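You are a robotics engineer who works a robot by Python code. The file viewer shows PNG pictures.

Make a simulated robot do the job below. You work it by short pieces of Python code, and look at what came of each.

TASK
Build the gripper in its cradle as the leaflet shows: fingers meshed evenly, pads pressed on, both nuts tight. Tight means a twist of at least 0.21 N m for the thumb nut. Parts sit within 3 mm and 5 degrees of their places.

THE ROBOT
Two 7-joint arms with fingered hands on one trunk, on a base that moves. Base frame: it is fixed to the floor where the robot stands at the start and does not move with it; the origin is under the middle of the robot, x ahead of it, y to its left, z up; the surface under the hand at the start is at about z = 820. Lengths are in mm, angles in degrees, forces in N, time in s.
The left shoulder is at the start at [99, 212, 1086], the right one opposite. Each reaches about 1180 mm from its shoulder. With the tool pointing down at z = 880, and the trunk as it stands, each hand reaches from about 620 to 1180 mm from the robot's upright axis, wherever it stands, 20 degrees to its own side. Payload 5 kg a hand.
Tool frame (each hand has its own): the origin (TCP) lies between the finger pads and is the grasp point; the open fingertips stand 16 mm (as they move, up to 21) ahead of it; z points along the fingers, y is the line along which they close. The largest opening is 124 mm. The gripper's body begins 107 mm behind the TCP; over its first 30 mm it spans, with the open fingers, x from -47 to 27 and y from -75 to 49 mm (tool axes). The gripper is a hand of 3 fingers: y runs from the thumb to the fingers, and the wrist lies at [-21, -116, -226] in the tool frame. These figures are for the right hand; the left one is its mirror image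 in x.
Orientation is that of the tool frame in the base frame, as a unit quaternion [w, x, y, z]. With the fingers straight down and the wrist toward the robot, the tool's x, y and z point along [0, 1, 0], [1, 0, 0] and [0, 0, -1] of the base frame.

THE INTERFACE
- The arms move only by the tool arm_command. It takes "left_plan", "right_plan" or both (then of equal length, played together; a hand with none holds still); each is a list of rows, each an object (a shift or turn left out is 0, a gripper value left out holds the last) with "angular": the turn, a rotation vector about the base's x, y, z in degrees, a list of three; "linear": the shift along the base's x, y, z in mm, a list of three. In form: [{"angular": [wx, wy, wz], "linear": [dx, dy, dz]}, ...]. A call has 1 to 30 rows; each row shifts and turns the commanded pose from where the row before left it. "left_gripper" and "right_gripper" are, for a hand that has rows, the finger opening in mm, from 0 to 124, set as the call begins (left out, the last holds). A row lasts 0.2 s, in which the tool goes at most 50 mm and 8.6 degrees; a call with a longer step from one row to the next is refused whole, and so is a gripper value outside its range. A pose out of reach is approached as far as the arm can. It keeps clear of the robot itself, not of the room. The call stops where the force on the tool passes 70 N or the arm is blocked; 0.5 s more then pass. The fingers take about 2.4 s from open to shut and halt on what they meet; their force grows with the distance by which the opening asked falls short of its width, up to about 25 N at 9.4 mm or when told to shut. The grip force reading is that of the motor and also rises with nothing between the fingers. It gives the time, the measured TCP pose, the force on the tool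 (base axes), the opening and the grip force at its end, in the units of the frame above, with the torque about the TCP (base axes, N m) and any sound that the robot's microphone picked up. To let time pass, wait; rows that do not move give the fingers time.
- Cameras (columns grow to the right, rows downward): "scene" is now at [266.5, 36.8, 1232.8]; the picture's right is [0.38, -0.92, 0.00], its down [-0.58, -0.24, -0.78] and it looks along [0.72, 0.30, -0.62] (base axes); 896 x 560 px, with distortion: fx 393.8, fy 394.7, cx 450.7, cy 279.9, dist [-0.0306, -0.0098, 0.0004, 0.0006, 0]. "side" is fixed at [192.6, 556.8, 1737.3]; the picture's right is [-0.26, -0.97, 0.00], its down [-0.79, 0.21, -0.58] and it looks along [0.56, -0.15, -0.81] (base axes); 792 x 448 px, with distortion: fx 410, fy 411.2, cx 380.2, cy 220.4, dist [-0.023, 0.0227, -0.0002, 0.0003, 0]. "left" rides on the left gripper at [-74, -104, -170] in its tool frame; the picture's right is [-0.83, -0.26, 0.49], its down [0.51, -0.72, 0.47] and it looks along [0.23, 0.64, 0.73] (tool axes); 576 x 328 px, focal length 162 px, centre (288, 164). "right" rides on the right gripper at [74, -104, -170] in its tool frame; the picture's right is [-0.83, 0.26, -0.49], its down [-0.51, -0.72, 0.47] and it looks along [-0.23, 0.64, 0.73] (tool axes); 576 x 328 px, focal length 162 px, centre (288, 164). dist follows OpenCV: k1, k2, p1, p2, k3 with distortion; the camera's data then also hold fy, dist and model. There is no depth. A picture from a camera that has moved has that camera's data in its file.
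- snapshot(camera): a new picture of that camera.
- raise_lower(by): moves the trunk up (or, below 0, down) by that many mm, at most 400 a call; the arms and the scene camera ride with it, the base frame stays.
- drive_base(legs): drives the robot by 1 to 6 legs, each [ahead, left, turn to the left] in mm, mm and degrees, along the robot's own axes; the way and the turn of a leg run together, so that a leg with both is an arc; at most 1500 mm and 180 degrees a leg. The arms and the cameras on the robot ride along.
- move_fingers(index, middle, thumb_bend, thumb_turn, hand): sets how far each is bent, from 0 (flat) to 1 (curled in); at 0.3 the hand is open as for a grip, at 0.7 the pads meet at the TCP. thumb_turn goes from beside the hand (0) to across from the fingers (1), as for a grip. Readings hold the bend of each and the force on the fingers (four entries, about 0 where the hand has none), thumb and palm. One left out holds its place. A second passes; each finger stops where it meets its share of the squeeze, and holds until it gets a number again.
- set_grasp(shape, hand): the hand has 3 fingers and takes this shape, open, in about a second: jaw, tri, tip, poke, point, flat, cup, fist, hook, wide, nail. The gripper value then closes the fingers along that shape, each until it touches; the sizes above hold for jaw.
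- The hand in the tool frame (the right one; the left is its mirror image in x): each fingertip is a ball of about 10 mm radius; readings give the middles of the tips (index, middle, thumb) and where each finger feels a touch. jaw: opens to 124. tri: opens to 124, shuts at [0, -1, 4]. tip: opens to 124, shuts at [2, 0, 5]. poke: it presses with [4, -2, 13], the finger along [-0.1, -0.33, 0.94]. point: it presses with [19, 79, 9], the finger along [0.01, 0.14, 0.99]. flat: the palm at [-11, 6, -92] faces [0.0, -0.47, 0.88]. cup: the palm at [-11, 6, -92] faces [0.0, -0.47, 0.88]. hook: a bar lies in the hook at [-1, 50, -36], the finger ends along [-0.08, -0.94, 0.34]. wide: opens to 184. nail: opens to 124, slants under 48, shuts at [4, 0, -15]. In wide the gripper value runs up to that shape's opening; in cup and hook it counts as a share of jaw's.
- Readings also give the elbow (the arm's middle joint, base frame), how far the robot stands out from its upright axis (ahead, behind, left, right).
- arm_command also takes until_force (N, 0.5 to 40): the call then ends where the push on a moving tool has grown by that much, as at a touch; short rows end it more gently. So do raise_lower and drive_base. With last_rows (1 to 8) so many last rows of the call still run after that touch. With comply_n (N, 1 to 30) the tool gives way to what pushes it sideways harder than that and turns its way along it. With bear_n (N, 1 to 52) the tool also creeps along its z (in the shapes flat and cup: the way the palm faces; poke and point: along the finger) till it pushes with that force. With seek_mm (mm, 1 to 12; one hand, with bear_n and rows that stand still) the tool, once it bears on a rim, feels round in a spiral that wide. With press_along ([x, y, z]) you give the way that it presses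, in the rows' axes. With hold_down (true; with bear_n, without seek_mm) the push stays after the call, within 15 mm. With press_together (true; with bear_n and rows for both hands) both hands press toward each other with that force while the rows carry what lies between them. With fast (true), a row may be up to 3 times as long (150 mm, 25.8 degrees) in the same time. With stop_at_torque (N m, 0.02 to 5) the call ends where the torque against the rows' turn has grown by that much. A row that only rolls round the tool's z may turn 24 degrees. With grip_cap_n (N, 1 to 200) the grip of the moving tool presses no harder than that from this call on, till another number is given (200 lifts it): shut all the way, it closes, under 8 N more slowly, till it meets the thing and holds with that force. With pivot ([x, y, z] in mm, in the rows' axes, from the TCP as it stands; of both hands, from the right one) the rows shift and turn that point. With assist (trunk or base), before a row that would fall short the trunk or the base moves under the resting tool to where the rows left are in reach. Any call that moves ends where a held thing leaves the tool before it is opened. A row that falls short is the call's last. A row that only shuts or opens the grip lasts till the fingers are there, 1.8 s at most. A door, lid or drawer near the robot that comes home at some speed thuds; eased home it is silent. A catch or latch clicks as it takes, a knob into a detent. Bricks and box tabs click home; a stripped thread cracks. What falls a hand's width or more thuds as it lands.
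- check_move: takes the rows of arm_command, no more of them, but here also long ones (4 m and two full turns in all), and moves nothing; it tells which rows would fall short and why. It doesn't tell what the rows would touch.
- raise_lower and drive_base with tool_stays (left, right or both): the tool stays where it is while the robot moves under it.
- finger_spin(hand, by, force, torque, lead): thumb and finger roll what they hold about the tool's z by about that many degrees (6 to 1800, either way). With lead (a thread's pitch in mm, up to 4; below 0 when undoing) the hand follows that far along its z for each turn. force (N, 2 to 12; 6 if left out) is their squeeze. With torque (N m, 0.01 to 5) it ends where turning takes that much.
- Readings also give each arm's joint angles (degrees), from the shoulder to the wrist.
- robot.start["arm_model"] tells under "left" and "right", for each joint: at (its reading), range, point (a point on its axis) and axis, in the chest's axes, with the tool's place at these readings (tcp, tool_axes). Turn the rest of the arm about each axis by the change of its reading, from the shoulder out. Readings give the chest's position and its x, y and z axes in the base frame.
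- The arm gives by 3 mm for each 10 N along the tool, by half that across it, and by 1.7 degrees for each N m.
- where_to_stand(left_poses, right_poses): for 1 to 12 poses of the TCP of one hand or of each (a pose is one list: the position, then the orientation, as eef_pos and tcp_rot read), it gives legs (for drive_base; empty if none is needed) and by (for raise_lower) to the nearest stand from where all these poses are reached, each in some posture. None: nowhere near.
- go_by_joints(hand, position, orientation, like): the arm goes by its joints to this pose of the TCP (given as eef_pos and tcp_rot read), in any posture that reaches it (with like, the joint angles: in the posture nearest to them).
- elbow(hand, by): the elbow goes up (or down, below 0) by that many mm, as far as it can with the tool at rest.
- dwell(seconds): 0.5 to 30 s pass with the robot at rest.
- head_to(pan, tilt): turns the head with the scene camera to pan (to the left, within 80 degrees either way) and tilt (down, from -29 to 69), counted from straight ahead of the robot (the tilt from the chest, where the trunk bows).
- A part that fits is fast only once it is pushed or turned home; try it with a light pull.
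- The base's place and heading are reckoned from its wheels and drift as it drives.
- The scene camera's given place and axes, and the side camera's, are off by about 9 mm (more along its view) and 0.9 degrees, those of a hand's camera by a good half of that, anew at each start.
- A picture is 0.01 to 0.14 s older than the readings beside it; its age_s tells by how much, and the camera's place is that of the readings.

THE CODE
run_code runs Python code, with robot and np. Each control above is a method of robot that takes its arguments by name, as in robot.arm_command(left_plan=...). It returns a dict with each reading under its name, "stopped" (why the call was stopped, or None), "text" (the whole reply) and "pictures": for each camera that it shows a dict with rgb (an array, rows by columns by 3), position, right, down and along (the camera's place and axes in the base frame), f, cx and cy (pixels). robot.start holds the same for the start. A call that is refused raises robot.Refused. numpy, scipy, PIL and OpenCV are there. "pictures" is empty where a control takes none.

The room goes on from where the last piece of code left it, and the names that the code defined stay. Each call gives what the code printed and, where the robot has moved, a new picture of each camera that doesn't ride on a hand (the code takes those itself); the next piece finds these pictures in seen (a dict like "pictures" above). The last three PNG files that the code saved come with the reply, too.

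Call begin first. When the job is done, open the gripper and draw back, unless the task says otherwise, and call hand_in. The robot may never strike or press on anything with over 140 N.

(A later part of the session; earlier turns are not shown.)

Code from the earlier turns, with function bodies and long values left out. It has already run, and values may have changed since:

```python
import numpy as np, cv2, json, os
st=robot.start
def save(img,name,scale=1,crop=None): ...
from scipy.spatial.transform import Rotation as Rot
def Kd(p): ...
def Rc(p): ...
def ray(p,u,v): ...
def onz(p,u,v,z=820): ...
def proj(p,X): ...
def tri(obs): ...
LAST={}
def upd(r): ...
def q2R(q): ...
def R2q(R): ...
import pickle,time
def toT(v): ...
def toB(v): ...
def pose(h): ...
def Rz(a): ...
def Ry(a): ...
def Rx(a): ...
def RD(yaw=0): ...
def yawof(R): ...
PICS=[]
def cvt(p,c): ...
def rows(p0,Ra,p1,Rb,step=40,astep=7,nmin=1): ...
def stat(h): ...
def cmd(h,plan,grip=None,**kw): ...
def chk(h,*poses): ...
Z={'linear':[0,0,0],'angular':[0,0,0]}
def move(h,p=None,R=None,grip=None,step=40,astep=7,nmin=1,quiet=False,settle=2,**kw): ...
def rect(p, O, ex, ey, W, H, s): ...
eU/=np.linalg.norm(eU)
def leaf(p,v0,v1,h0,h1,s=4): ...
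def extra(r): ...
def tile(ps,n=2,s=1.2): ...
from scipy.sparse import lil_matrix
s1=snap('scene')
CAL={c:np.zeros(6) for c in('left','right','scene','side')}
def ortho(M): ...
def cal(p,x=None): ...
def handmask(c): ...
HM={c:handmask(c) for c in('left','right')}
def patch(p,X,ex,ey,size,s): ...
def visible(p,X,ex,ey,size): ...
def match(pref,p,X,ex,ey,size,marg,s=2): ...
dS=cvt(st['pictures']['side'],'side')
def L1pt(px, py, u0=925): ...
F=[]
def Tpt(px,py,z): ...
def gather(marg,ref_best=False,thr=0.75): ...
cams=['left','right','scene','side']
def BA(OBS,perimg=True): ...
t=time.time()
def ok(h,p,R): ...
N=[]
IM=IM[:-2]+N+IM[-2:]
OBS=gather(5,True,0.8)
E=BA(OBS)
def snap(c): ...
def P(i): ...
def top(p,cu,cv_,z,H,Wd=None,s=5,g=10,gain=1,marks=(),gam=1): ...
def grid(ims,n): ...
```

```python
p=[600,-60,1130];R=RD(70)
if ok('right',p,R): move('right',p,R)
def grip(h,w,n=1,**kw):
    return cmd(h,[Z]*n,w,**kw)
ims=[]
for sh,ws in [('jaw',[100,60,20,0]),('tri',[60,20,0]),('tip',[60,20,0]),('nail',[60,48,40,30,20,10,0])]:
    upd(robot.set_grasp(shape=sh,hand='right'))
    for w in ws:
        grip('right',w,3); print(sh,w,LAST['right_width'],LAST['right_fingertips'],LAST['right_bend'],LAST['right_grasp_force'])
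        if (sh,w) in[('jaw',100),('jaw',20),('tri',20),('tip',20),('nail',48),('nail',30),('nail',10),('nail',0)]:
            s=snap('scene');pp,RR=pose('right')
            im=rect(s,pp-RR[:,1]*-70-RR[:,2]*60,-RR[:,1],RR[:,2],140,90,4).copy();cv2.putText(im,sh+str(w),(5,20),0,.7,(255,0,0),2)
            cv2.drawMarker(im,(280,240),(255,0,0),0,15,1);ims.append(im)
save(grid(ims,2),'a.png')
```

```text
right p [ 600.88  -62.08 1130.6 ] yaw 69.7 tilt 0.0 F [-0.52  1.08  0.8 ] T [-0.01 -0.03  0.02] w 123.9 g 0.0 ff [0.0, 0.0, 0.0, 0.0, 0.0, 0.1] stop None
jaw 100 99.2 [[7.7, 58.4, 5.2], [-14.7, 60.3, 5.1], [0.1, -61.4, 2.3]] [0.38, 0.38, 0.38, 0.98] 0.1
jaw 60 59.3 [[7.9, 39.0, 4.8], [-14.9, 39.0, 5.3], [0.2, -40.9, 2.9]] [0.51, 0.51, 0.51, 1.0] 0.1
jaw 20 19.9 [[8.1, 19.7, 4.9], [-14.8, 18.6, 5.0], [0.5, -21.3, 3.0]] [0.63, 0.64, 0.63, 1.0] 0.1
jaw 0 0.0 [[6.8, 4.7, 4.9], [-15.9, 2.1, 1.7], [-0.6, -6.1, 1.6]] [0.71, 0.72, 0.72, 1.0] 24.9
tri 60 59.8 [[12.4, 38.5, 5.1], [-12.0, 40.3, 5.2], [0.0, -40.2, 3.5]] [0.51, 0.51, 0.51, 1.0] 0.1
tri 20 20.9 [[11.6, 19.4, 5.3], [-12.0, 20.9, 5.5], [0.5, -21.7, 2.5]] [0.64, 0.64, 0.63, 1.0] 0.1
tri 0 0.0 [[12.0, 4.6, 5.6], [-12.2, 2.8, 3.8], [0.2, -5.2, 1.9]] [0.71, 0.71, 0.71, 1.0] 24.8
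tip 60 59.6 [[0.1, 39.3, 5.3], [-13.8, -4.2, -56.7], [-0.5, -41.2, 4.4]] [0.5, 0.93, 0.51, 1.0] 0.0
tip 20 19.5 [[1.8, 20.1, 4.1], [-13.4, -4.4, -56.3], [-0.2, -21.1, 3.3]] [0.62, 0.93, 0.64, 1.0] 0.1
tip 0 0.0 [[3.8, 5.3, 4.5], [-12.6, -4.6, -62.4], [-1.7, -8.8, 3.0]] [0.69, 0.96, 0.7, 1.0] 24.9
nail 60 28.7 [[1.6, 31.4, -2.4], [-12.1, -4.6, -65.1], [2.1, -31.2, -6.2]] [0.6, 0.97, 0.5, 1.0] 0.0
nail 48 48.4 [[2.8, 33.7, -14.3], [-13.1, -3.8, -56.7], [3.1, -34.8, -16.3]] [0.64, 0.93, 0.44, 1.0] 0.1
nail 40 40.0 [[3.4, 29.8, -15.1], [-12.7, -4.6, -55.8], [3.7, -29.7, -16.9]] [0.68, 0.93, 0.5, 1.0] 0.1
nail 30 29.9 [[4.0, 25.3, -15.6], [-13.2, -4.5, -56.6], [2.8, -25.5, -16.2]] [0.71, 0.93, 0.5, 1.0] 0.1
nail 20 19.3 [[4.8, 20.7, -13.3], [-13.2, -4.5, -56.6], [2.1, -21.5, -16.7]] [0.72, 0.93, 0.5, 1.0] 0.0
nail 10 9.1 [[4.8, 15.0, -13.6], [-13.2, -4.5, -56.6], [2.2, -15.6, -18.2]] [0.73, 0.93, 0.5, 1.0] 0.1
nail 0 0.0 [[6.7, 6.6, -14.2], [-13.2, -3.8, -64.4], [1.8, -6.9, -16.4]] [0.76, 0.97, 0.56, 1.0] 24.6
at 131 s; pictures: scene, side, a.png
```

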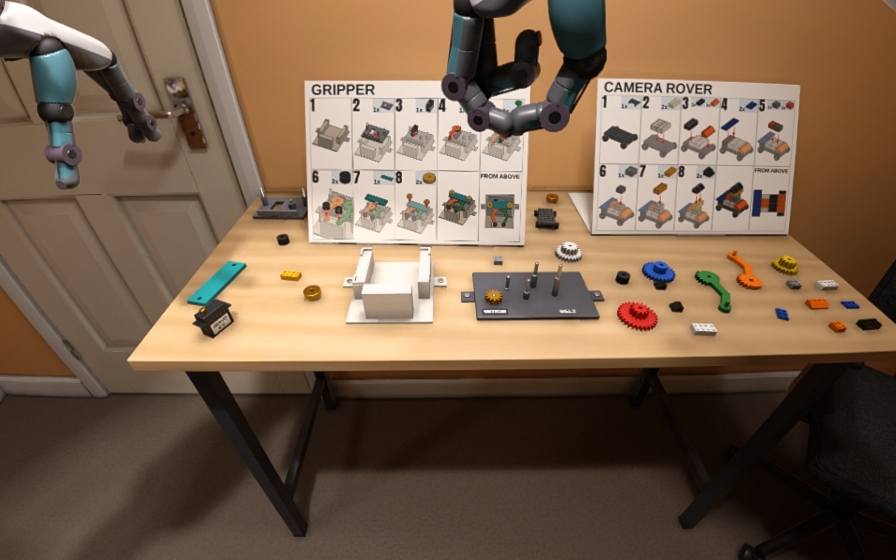

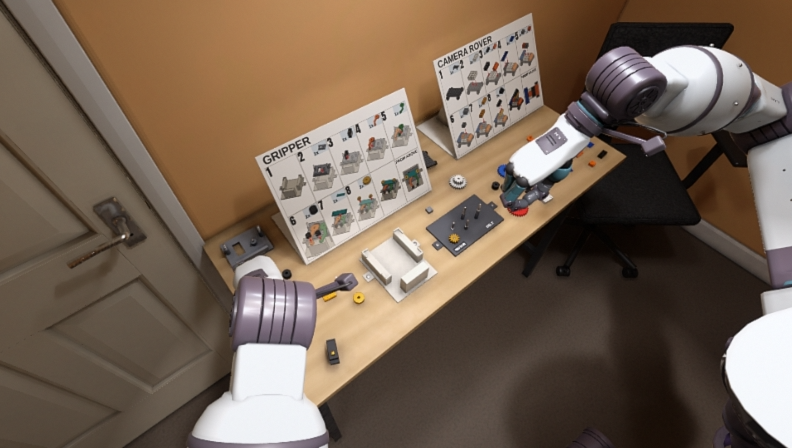

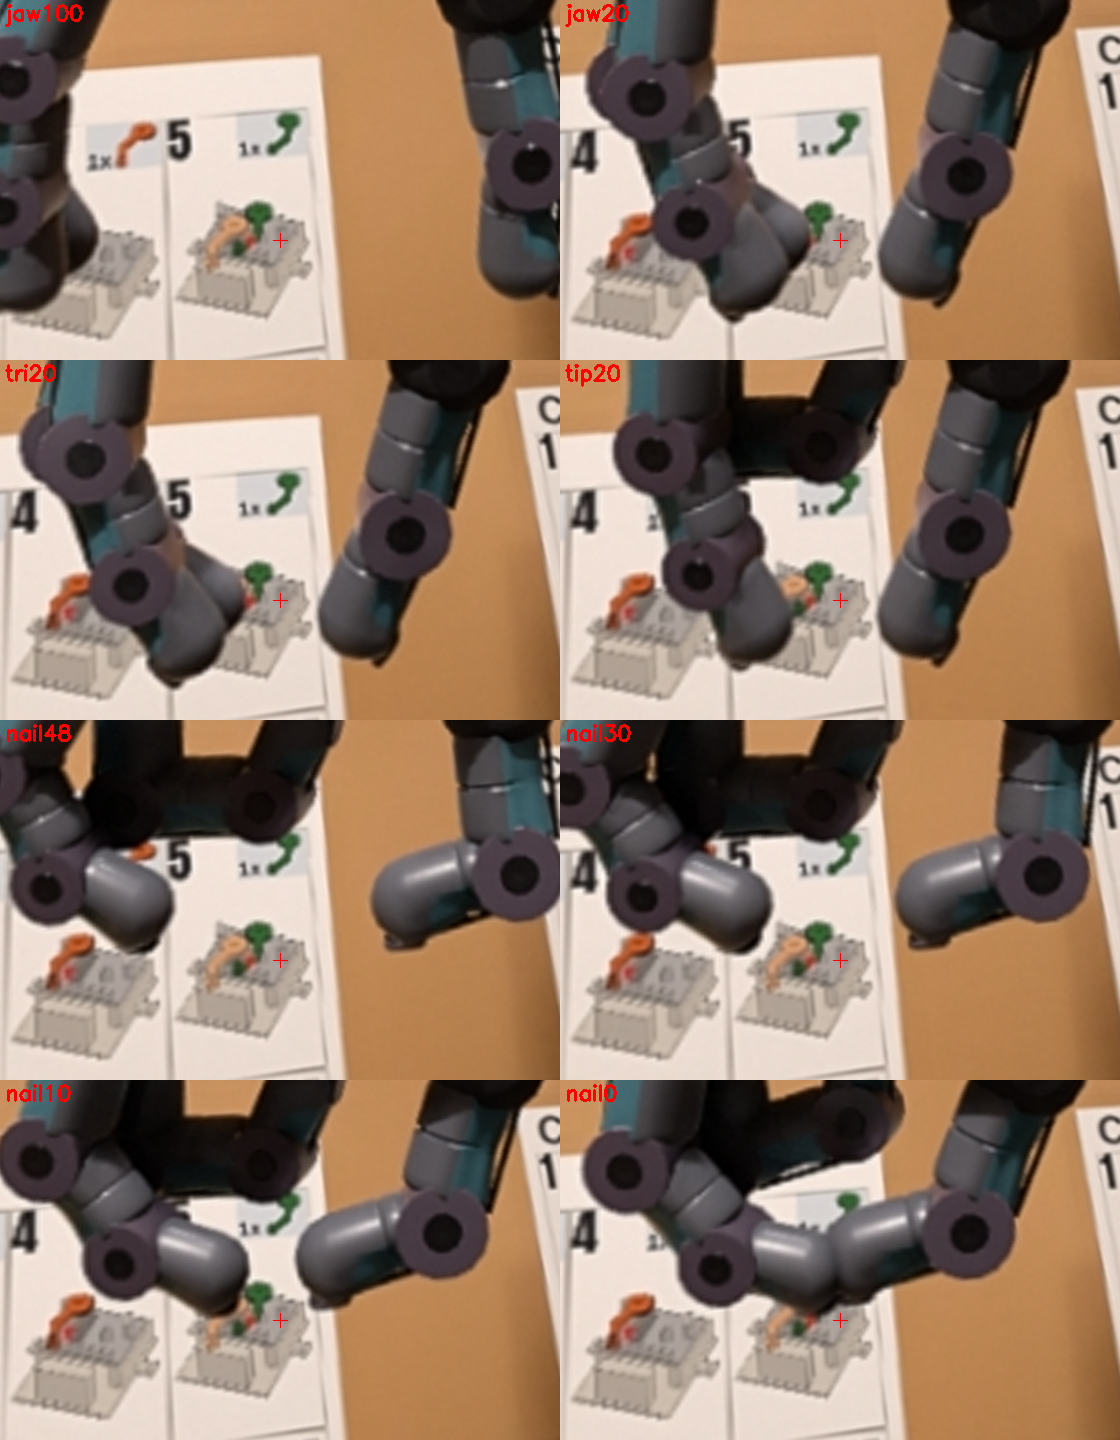

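```python
upd(robot.set_grasp(shape='jaw',hand='right'))
move('right',[720,-380,1050],RD(0))
Xs=np.array([f['X'] for f in F[:33]]);A=np.c_[np.ones(33),Xs[:,1],Xs[:,2]-820];c1=np.linalg.lstsq(A,Xs[:,0],rcond=None)[0];print('leaf1 u=',c1.tolist())
Xs=np.array([f['X'] for f in F[33:58]]);A=np.c_[np.ones(25),Xs[:,1],Xs[:,2]-820];c2=np.linalg.lstsq(A,Xs[:,0],rcond=None)[0];print('leaf2 u=',c2.tolist())
def onleaf(p,u,v,c):
    r=ray(p,u,v);o=p['position'];n=np.array([1,-c[1],-c[2]]);d=c[0]-820*c[2]
    return o+r*(d-o@n)/(r@n)
S1=P(s1['id'])
for u,v in[(305,82),(531,83),(309,243),(525,245)]: print(onleaf(S1,u,v,c1))
for u,v in[(597,79),(592,234)]: print(onleaf(S1,u,v,c2))
save(grid([top(i,1050,330,820,260,260,2.5,g=20,gam=.7) for i in (26,27)]+[top(i,1050,-230,820,260,260,2.5,g=20,gam=.7) for i in (14,42)],2),'a.png')
```

```text
right p [ 722.48 -377.32 1050.  ] yaw 0.1 tilt 0.4 F [0.55 0.53 0.2 ] T [-0.02 -0.01  0.01] w 123.8 g 0.1 ff [0.0, 0.0, 0.1, 0.1, 0.1, 0.0] stop None
leaf1 u= [904.2605354569104, 0.027152467268185765, 0.5774516357262274]
leaf2 u= [942.3219002348742, -0.0026739529845763166, 0.5704203308120883]
[1063.53  259.99 1083.58]
[1052.44 -159.96 1084.14]
[913.73 264.78 823.95]
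[ 903.69 -156.44  826.36]
[1094.08 -295.21 1084.66]
[ 946.3  -299.51  825.57]
at 136 s; pictures: scene, side, a.png
```

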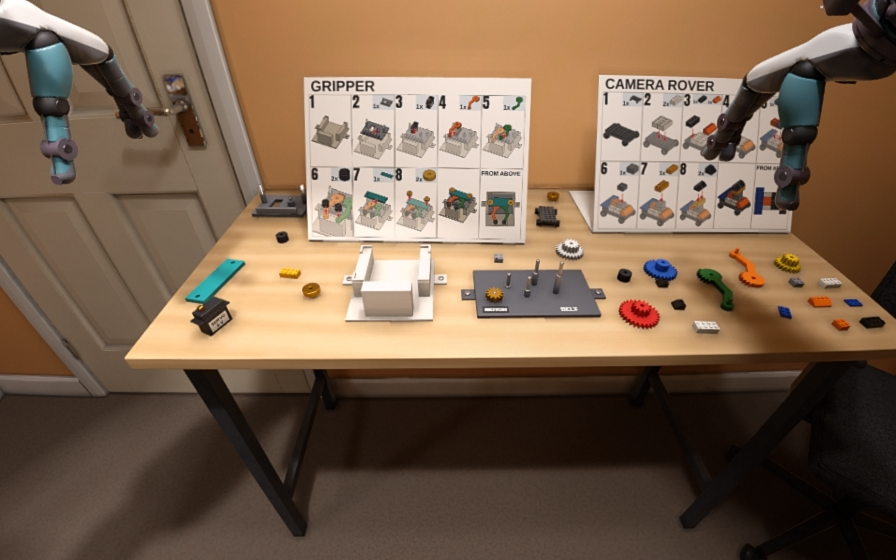

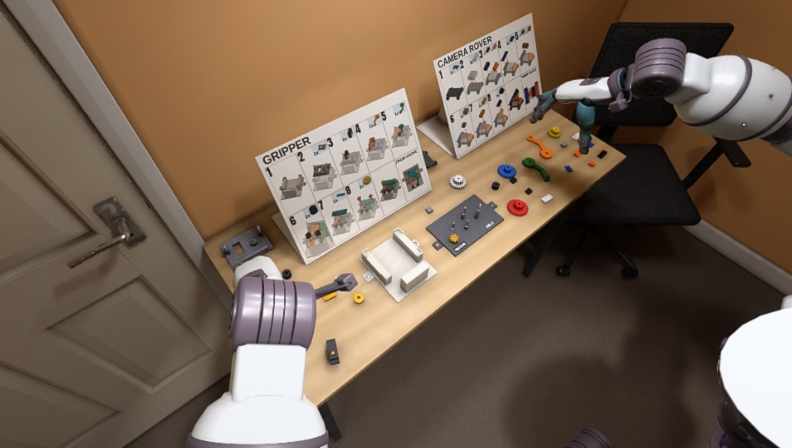

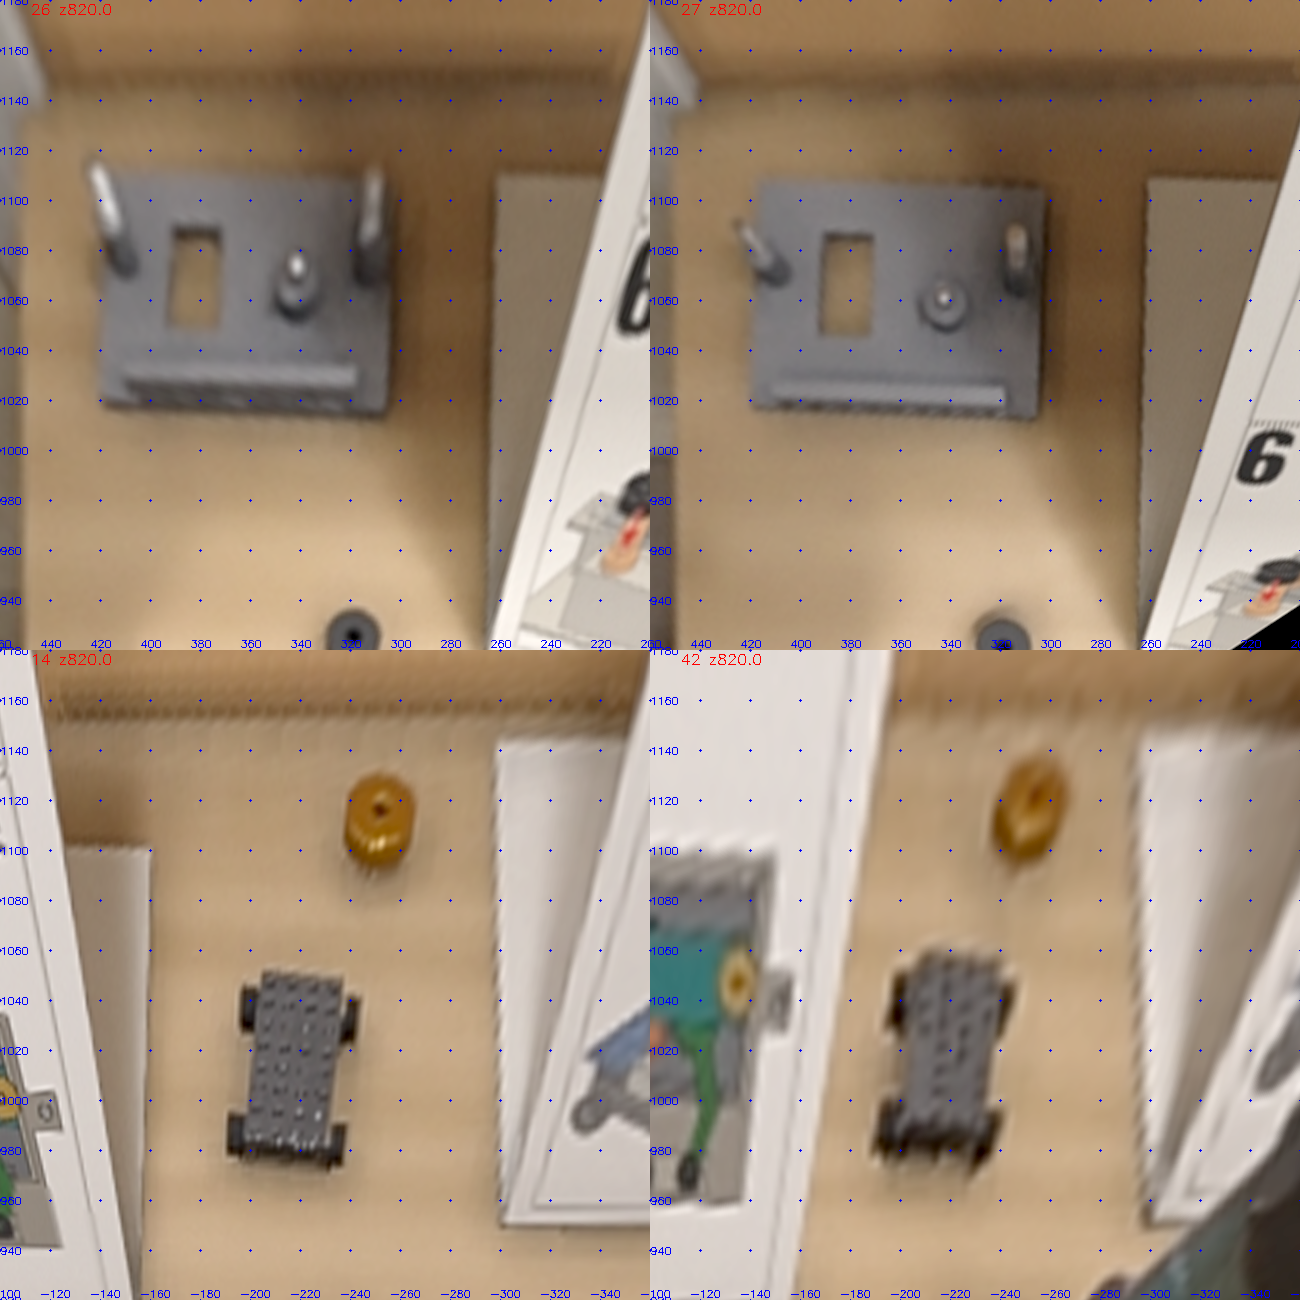

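```python
Q=[]
for p,R in [([900,430,960],RD(15)),([1010,425,905],RD(25)),([1040,440,905],RD(10)),([1050,365,905],RD(0))]:
    if ok('left',p,R): move('left',p,R,grip=104);Q.append(snap('left'))
save(grid([top(q,1062,360,827,120,140,5,gam=.7) for q in Q[1:]],2),'a.png')
save(tile(Q),'b.png')
```

```text
left p [901.46 429.45 957.7 ] yaw 15.0 tilt 0.2 F [ 0.76  0.01 -0.3 ] T [ 0.02  0.04 -0.02] w 104.0 g 0.1 ff [0.1, 0.1, 0.1, 0.0, 0.1, 0.0] stop None
left p [1008.71  424.02  906.  ] yaw 24.9 tilt 0.3 F [-0.46  0.19 -0.3 ] T [-0.01  0.03  0.01] w 104.0 g 0.1 ff [0.1, 0.0, 0.1, 0.0, 0.0, 0.0] stop None
left p [1040.75  440.9   905.6 ] yaw 9.9 tilt 0.3 F [ 0.2 -0.3  0.7] T [0.01 0.01 0.01] w 104.0 g 0.1 ff [0.0, 0.1, 0.0, 0.1, 0.1, 0.0] stop None
left p [1050.53  365.23  903.  ] yaw 0.1 tilt 0.2 F [0.62 0.18 0.6 ] T [ 0.   -0.02  0.02] w 104.0 g 0.0 ff [0.0, 0.1, 0.1, 0.0, 0.0, 0.1] stop None
at 143 s; pictures: scene, side, a.png, b.png
```

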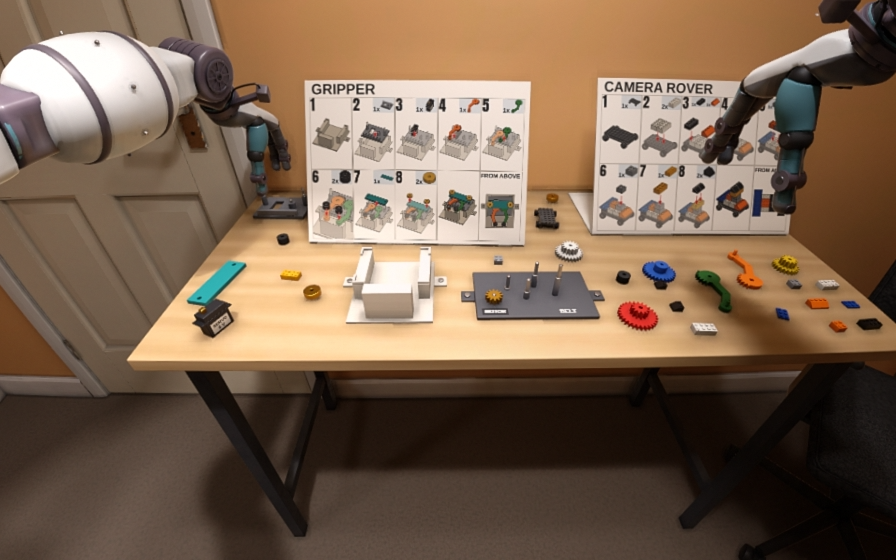

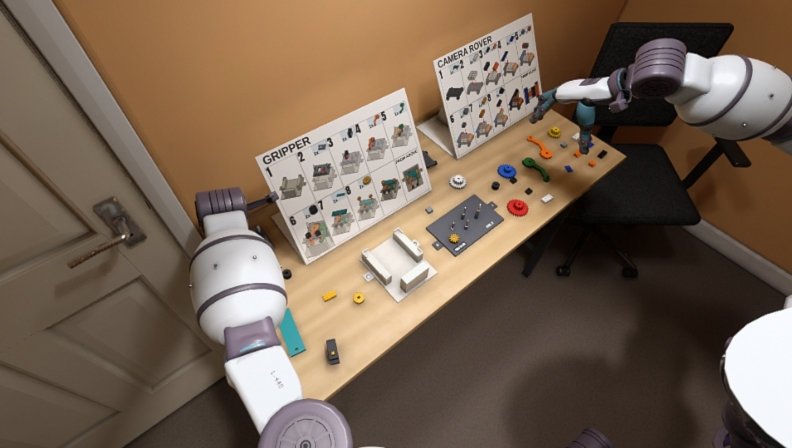

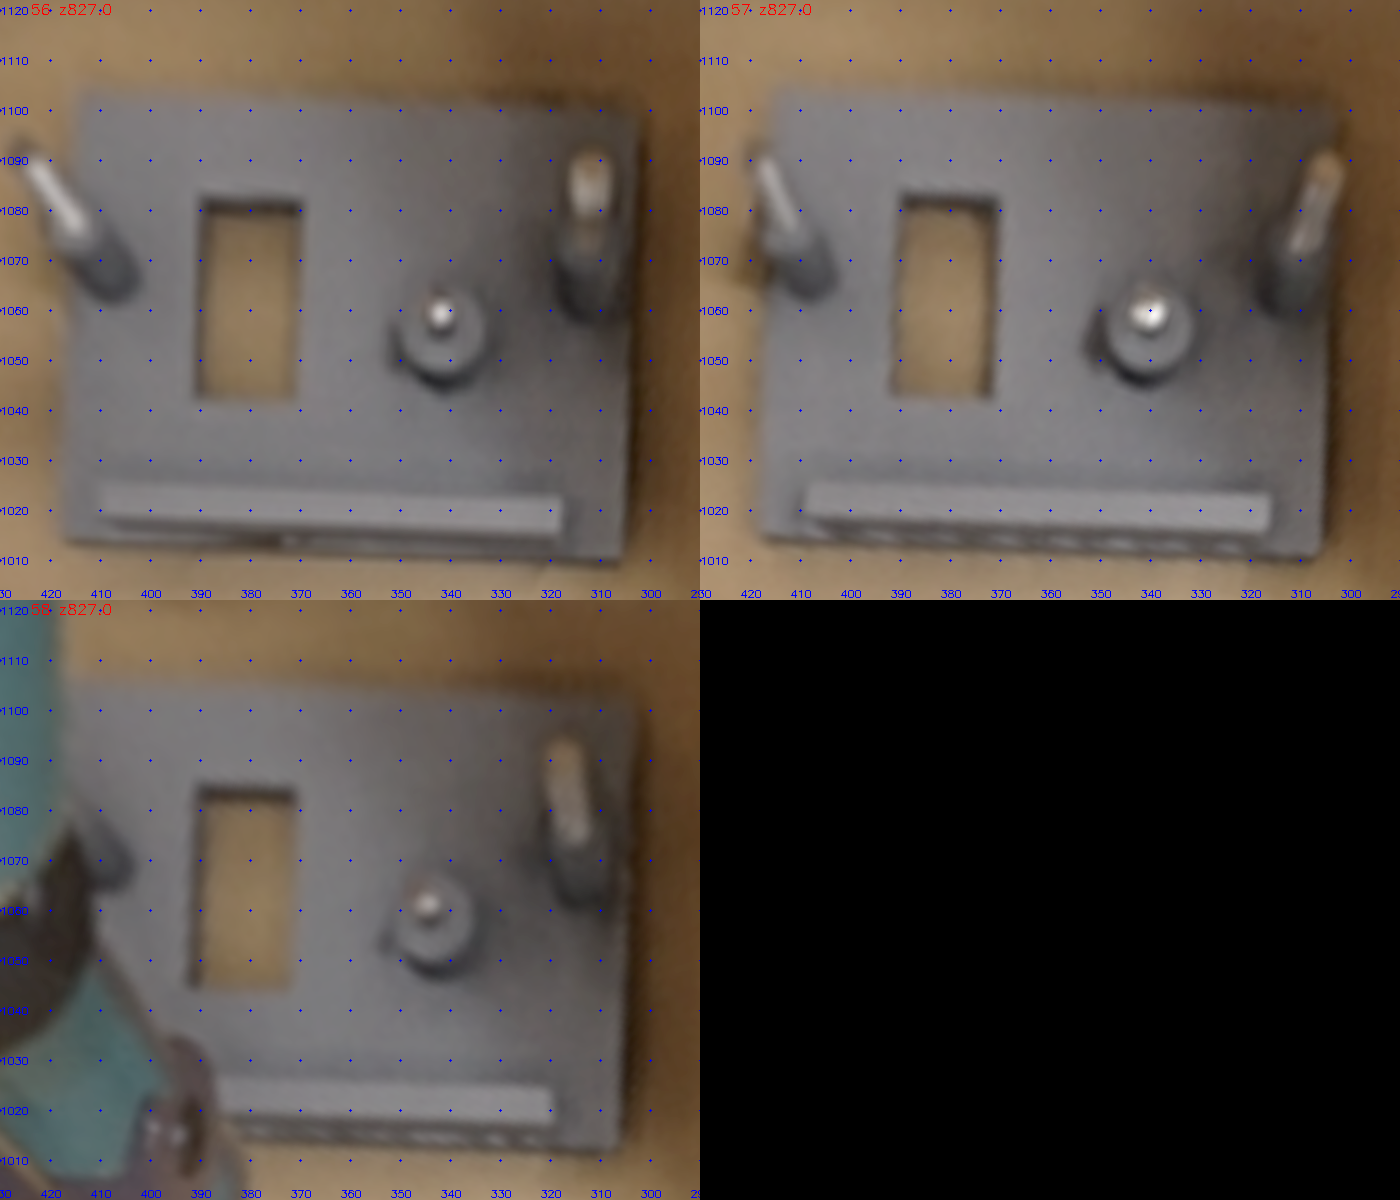

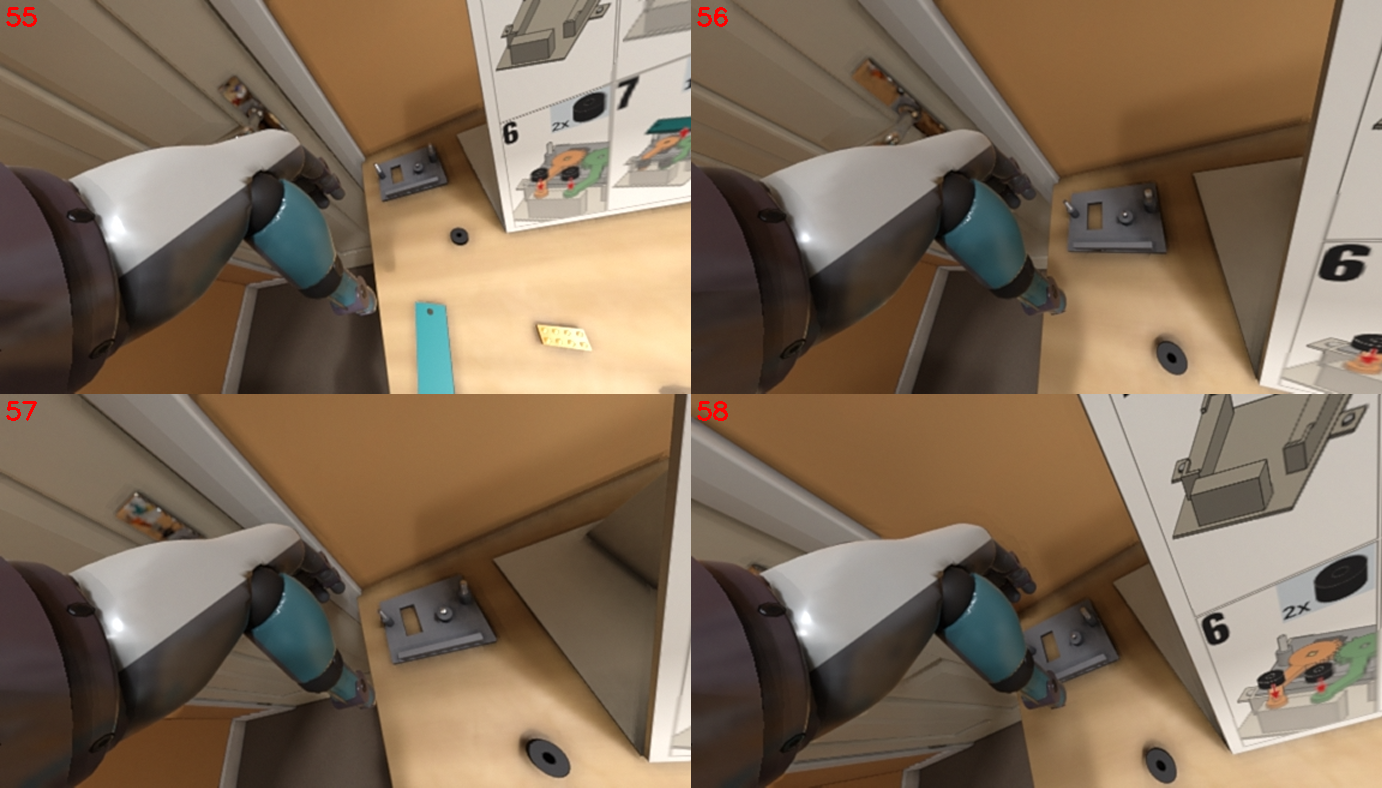

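```python
def wait(t=0.5):
    r=upd(robot.dwell(seconds=t)); extra(r); return r
def goto(h,p=None,R=None,grip=None,tol=0.4,atol=0.25,it=3,step=40,quiet=False,**kw):
    p0,Ra=pose(h)
    if p is None:p=p0
    if R is None:R=Ra
    p=np.array(p,float)
    for i in range(it):
        r=move(h,p,R,grip if i==0 else None,step=step,quiet=True,settle=3,**kw)
        if r['stopped']: break
        p0,Ra=pose(h)
        if np.linalg.norm(p0-p)<tol and np.degrees(Rot.from_matrix(R@Ra.T).magnitude())<atol: break
    if not quiet: stat(h)
    return r
def rel(h,d,n=1,w=(0,0,0),grip=None,settle=0,quiet=False,**kw):
    pl=[{'linear':[float(x) for x in toB(d)/n],'angular':[float(x) for x in toB(w)/n]} for i in range(n)]+[Z]*settle
    r=cmd(h,pl,grip,**kw)
    if not quiet: stat(h)
    return r
def tips(h):
    p,R=pose(h); return p+np.array(LAST[h+'_fingertips'])@R.T
def mf(h): return toT(LAST[h+'_mean force'])
goto('left',[1058.5,360,880],RD(-2),grip=104)
wait(1);stat('left')
q=snap('left')
goto('left',[1058.5,360,846],RD(-2),step=10)
print(tips('left'))
q2=snap('left')
save(grid([top(x,1062,360,826,140,140,5,gam=.7) for x in (q,q2)],2),'a.png')
```

```text
left p [1058.88  359.27  878.3 ] yaw -2.5 tilt 0.3 F [-0.24  0.21 -0.1 ] T [0.02 0.01 0.02] w 104.0 g 0.1 ff [0.0, 0.1, 0.0, 0.0, 0.0, 0.0] stop None
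left p [1059.01  359.32  878.4 ] yaw -2.5 tilt 0.3 F [1.38 0.19 0.3 ] T [-0.   -0.01  0.02] w 104.0 g 0.1 ff [0.0, 0.0, 0.0, 0.0, 0.0, 0.0] stop None
left p [1058.18  360.21  846.  ] yaw -2.4 tilt 0.3 F [0.45 0.03 0.3 ] T [0.02 0.   0.  ] w 104.0 g 0.0 ff [0.0, 0.0, 0.0, 0.0, 0.1, 0.0] stop None
[[1118.79  349.84  841.4 ]
 [1120.79  373.58  840.5 ]
 [ 994.92  362.44  843.44]]
at 150 s; pictures: scene, side, a.png
```

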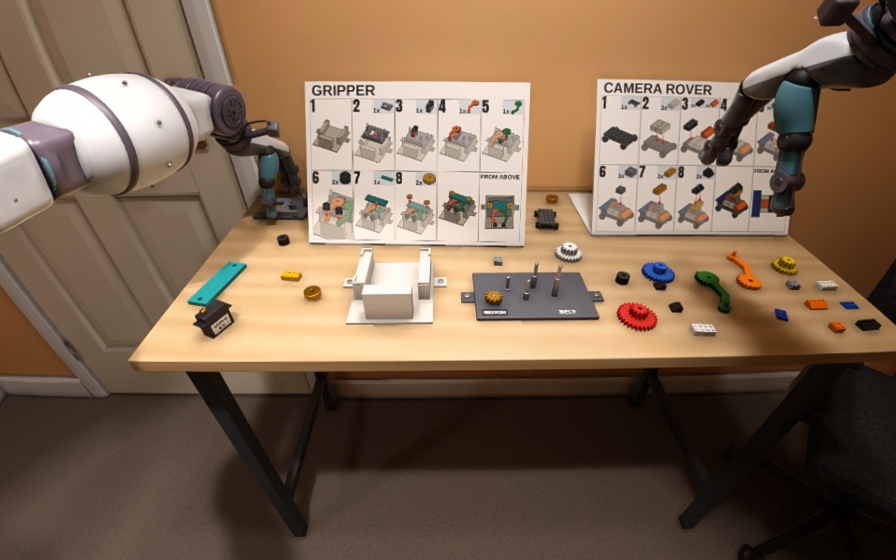

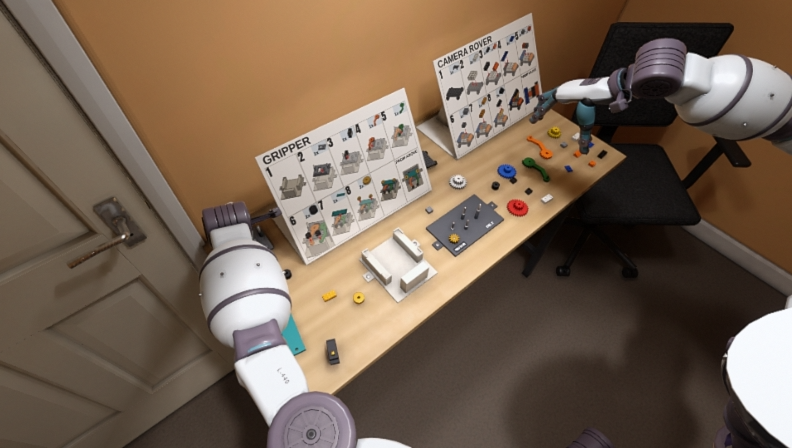

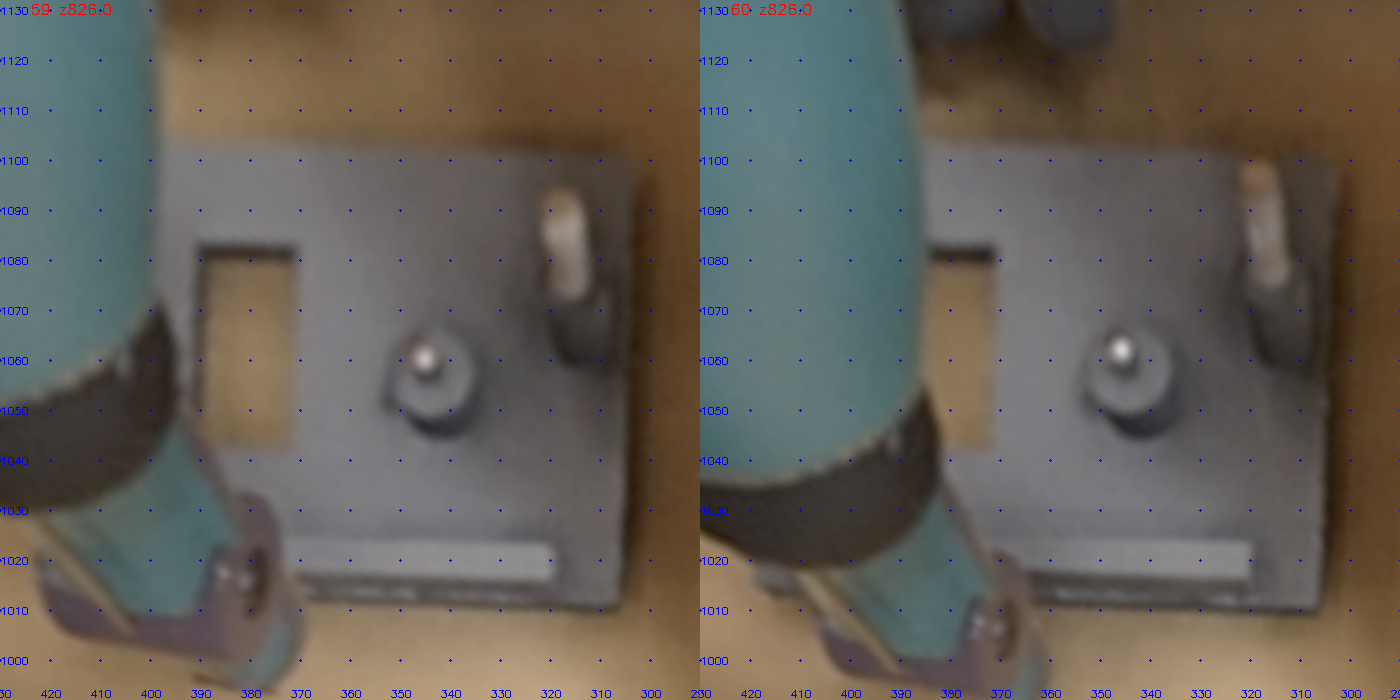

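```python
r=rel('left',[0,0,-15],n=15,until_force=2.5)
print(tips('left'));
wait(0.5);stat('left');print(mf('left'));print(tips('left'))
print(r['text'])
```

```text
>> left_touch: [-, [9.9, 62.9, 16.6], -]
   >> stopped in row 14 (left hand): the force on the tool changed by as much as was asked; the commanded pose now lies on the row's line, as far along as the tool got
left p [1058.6   359.38  836.3 ] yaw -2.2 tilt 0.2 F [-0.77  0.75  0.7 ] T [ 0.04 -0.03  0.02] w 104.0 g 0.0 ff [0.0, 0.4, 0.0, 0.0, 0.0, 0.0] stop stopped in row 14 (left hand): the force on the tool changed by as much as was asked; the commanded pose now lies on the row's line, as far along as the tool got
[[1119.26  349.2   831.97]
 [1121.19  372.95  831.16]
 [ 995.34  361.45  833.42]]
   >> left_touch: [-, [9.9, 63.0, 15.6], -]
left p [1058.6   359.38  836.3 ] yaw -2.2 tilt 0.2 F [ 0.64  0.49 -0.2 ] T [ 0.03 -0.03  0.  ] w 104.0 g 0.1 ff [0.0, 0.5, 0.1, 0.1, 0.1, 0.0] stop None
[ 0.02 -0.04  0.42]
[[1119.26  349.2   831.97]
 [1121.19  372.95  831.16]
 [ 995.34  361.45  833.42]]
t: 153.3
left_eef_pos: [839.2, 738.6, 836.3]
left_tcp_rot: [0.001, 0.571, 0.821, 0.001]
left_force: [-1.0, 0.4, 0.7]
left_ft_torque: [0.05, -0.01, 0.02]
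left_width: 104.0
left_grasp_force: 0.0
left_shape: jaw
left_bend: [0.36, 0.36, 0.37, 0.98]
left_finger forces: [0.0, 0.4, 0.0, 0.0, 0.0, 0.0]
left_fingertips: [[-7.8, 61.0, 4.5], [16.0, 62.0, 5.3], [-0.4, -63.3, 2.7]]
left_touch: [-, [9.9, 62.9, 16.6], -]
left_joint angles: [-52.9, 144.6, 83.0, 50.2, 85.2, -49.5, 16.0]
left_elbow: [291.7, 624.1, 1090.0]
right_eef_pos: [812.3, -73.8, 1050.4]
right_tcp_rot: [-0.001, 0.553, 0.833, -0.004]
right_force: [-0.5, 0.5, 0.4]
right_ft_torque: [0.02, 0.0, 0.02]
right_width: 123.8
right_grasp_force: 0.0
right_shape: jaw
right_bend: [0.3, 0.3, 0.3, 0.97]
right_finger forces: [0.1, 0.0, 0.0, 0.0, 0.1, 0.0]
right_fingertips: [[8.3, 71.4, 4.4], [-16.2, 71.5, 4.4], [0.0, -72.0, 2.4]]
right_joint angles: [145.0, 72.4, -88.6, 112.1, 79.2, -77.8, 40.7]
right_elbow: [499.6, -504.1, 1148.2]
left joints allow a turn about the tool's z of: [10.0, -20.0]
trunk travel left (down, up): [-278.0, 286.0]
robot x, y, heading: [3.0, 1.1, 22.4]
stands out: [1153.0, 297.0, 538.0, 738.0]
chest position: [75.8, 31.5, 1101.4]
chest axes: [[0.7461, 0.3121, -0.5881], [-0.3859, 0.9225, 0.0], [0.5425, 0.2269, 0.8088]]
head pan, tilt: [0.1, 37.9]
stopped in row 14 (left hand): the force on the tool changed by as much as was asked; the commanded pose now lies on the row's line, as far along as the tool got
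at 154 s; pictures: scene, side
```

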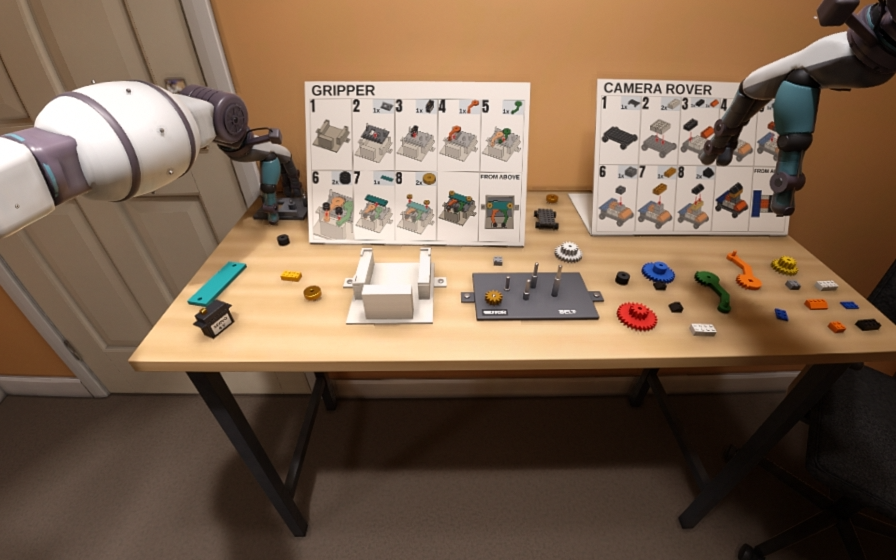

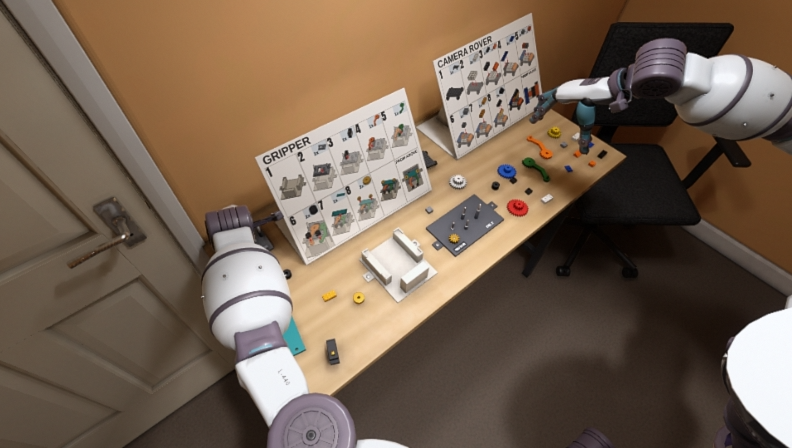

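```python
r=grip('left',92,3,grip_cap_n=12);stat('left');print(tips('left'))
r=grip('left',70,4,grip_cap_n=12);stat('left');print(tips('left'));print(mf('left'))
q3=snap('left')
save(grid([top(x,1062,360,826,140,140,5,gam=.7) for x in (q2,q3)],2),'a.png')
```

```text
>> left_touch: [-, [9.8, 56.8, 15.9], -]
left p [1058.64  359.47  836.3 ] yaw -2.2 tilt 0.0 F [ 0.24 -0.21  1.  ] T [-0.01  0.01  0.04] w 93.1 g 0.0 ff [0.1, 0.3, 0.1, 0.1, 0.0, 0.1] stop None
[[1112.89  349.65  831.8 ]
 [1114.52  373.2   831.2 ]
 [1002.59  361.96  831.8 ]]
   >> left_touch: [[-8.4, 43.7, 8.1], [15.9, 43.6, 8.8], [0.0, -43.7, 4.6]]
left p [1058.73  359.44  836.5 ] yaw -2.2 tilt 0.2 F [ 1.2 -0.5  1.7] T [ 0.   -0.08 -0.05] w 82.0 g 12.5 ff [5.7, 4.3, 0.1, 0.0, 10.6, 0.0] stop None
[[1108.09  349.5   831.64]
 [1109.32  373.27  831.93]
 [1006.46  360.88  832.75]]
[0.16 0.14 0.5 ]
at 157 s; pictures: scene, side, a.png
```

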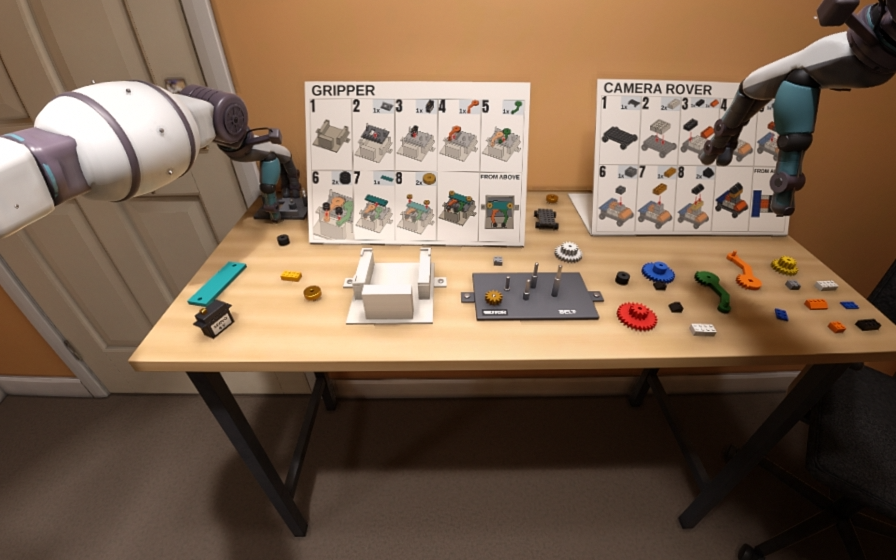

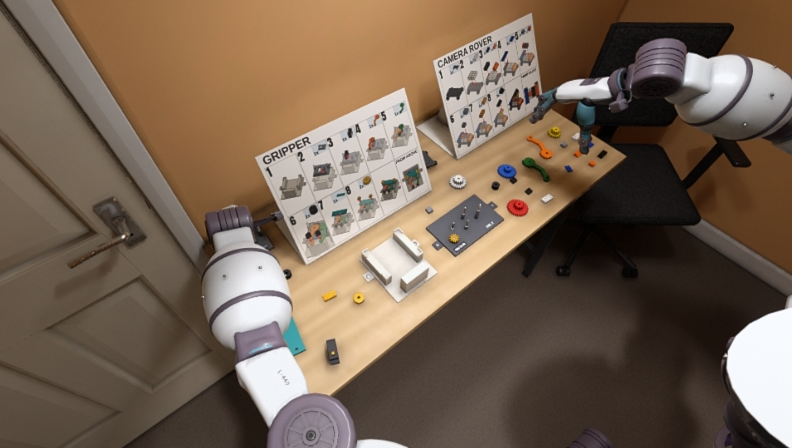

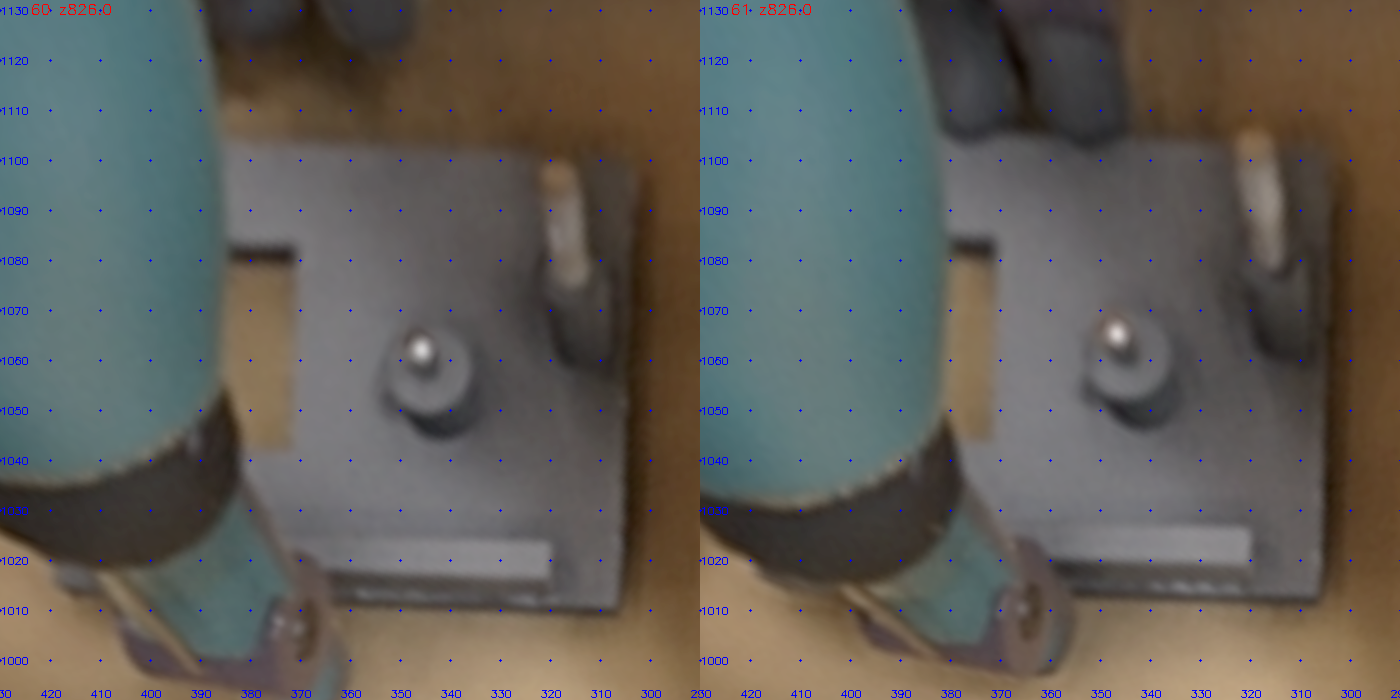

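```python
r=rel('left',[0,0,12],n=6,settle=4);print(tips('left'));print(mf('left'))
q4=snap('left')
wait(2);stat('left');print(mf('left'))
q5=snap('left')
def crop(p,X,half=40,s=6,gam=1):
    u,v=proj(p,X)[0];u=int(round(u));v=int(round(v))
    im=cv2.copyMakeBorder(p['rgb'],500,500,500,500,cv2.BORDER_CONSTANT)[v-half+500:v+half+500,u-half+500:u+half+500]
    im=cv2.resize(im,None,fx=s,fy=s,interpolation=cv2.INTER_CUBIC)
    return np.clip(255*(im/255.)**gam,0,255).astype(np.uint8)
save(grid([crop(x,x['tcp'][0],60,4,.7) for x in (q3,q4,q5)],3),'a.png')
```

```text
>> left_touch: [[-13.3, 47.7, 15.3], [15.6, 48.0, 16.2], [-2.0, -39.6, 5.9]]
left p [1058.57  359.83  848.7 ] yaw -2.2 tilt 0.0 F [-0.17 -0.15 -0.6 ] T [ 0.    0.   -0.02] w 74.4 g 11.6 ff [5.1, 6.7, 0.1, 0.0, 10.2, 0.1] stop None
[[1104.11  349.74  843.8 ]
 [1107.95  373.91  844.1 ]
 [1011.45  360.37  844.9 ]]
[ 0.08  0.03 -0.81]
   >> left_touch: [[-13.0, 47.8, 15.6], [16.5, 47.8, 16.2], [-0.4, -40.3, 6.7]]
left p [1058.53  359.74  848.6 ] yaw -2.2 tilt 0.0 F [-0.54  0.01 -0.1 ] T [-0.03  0.03  0.03] w 74.8 g 11.7 ff [5.3, 6.8, 0.0, 0.1, 11.0, 0.1] stop None
[ 0.02 -0.04 -0.87]
at 161 s; pictures: scene, side, a.png
```

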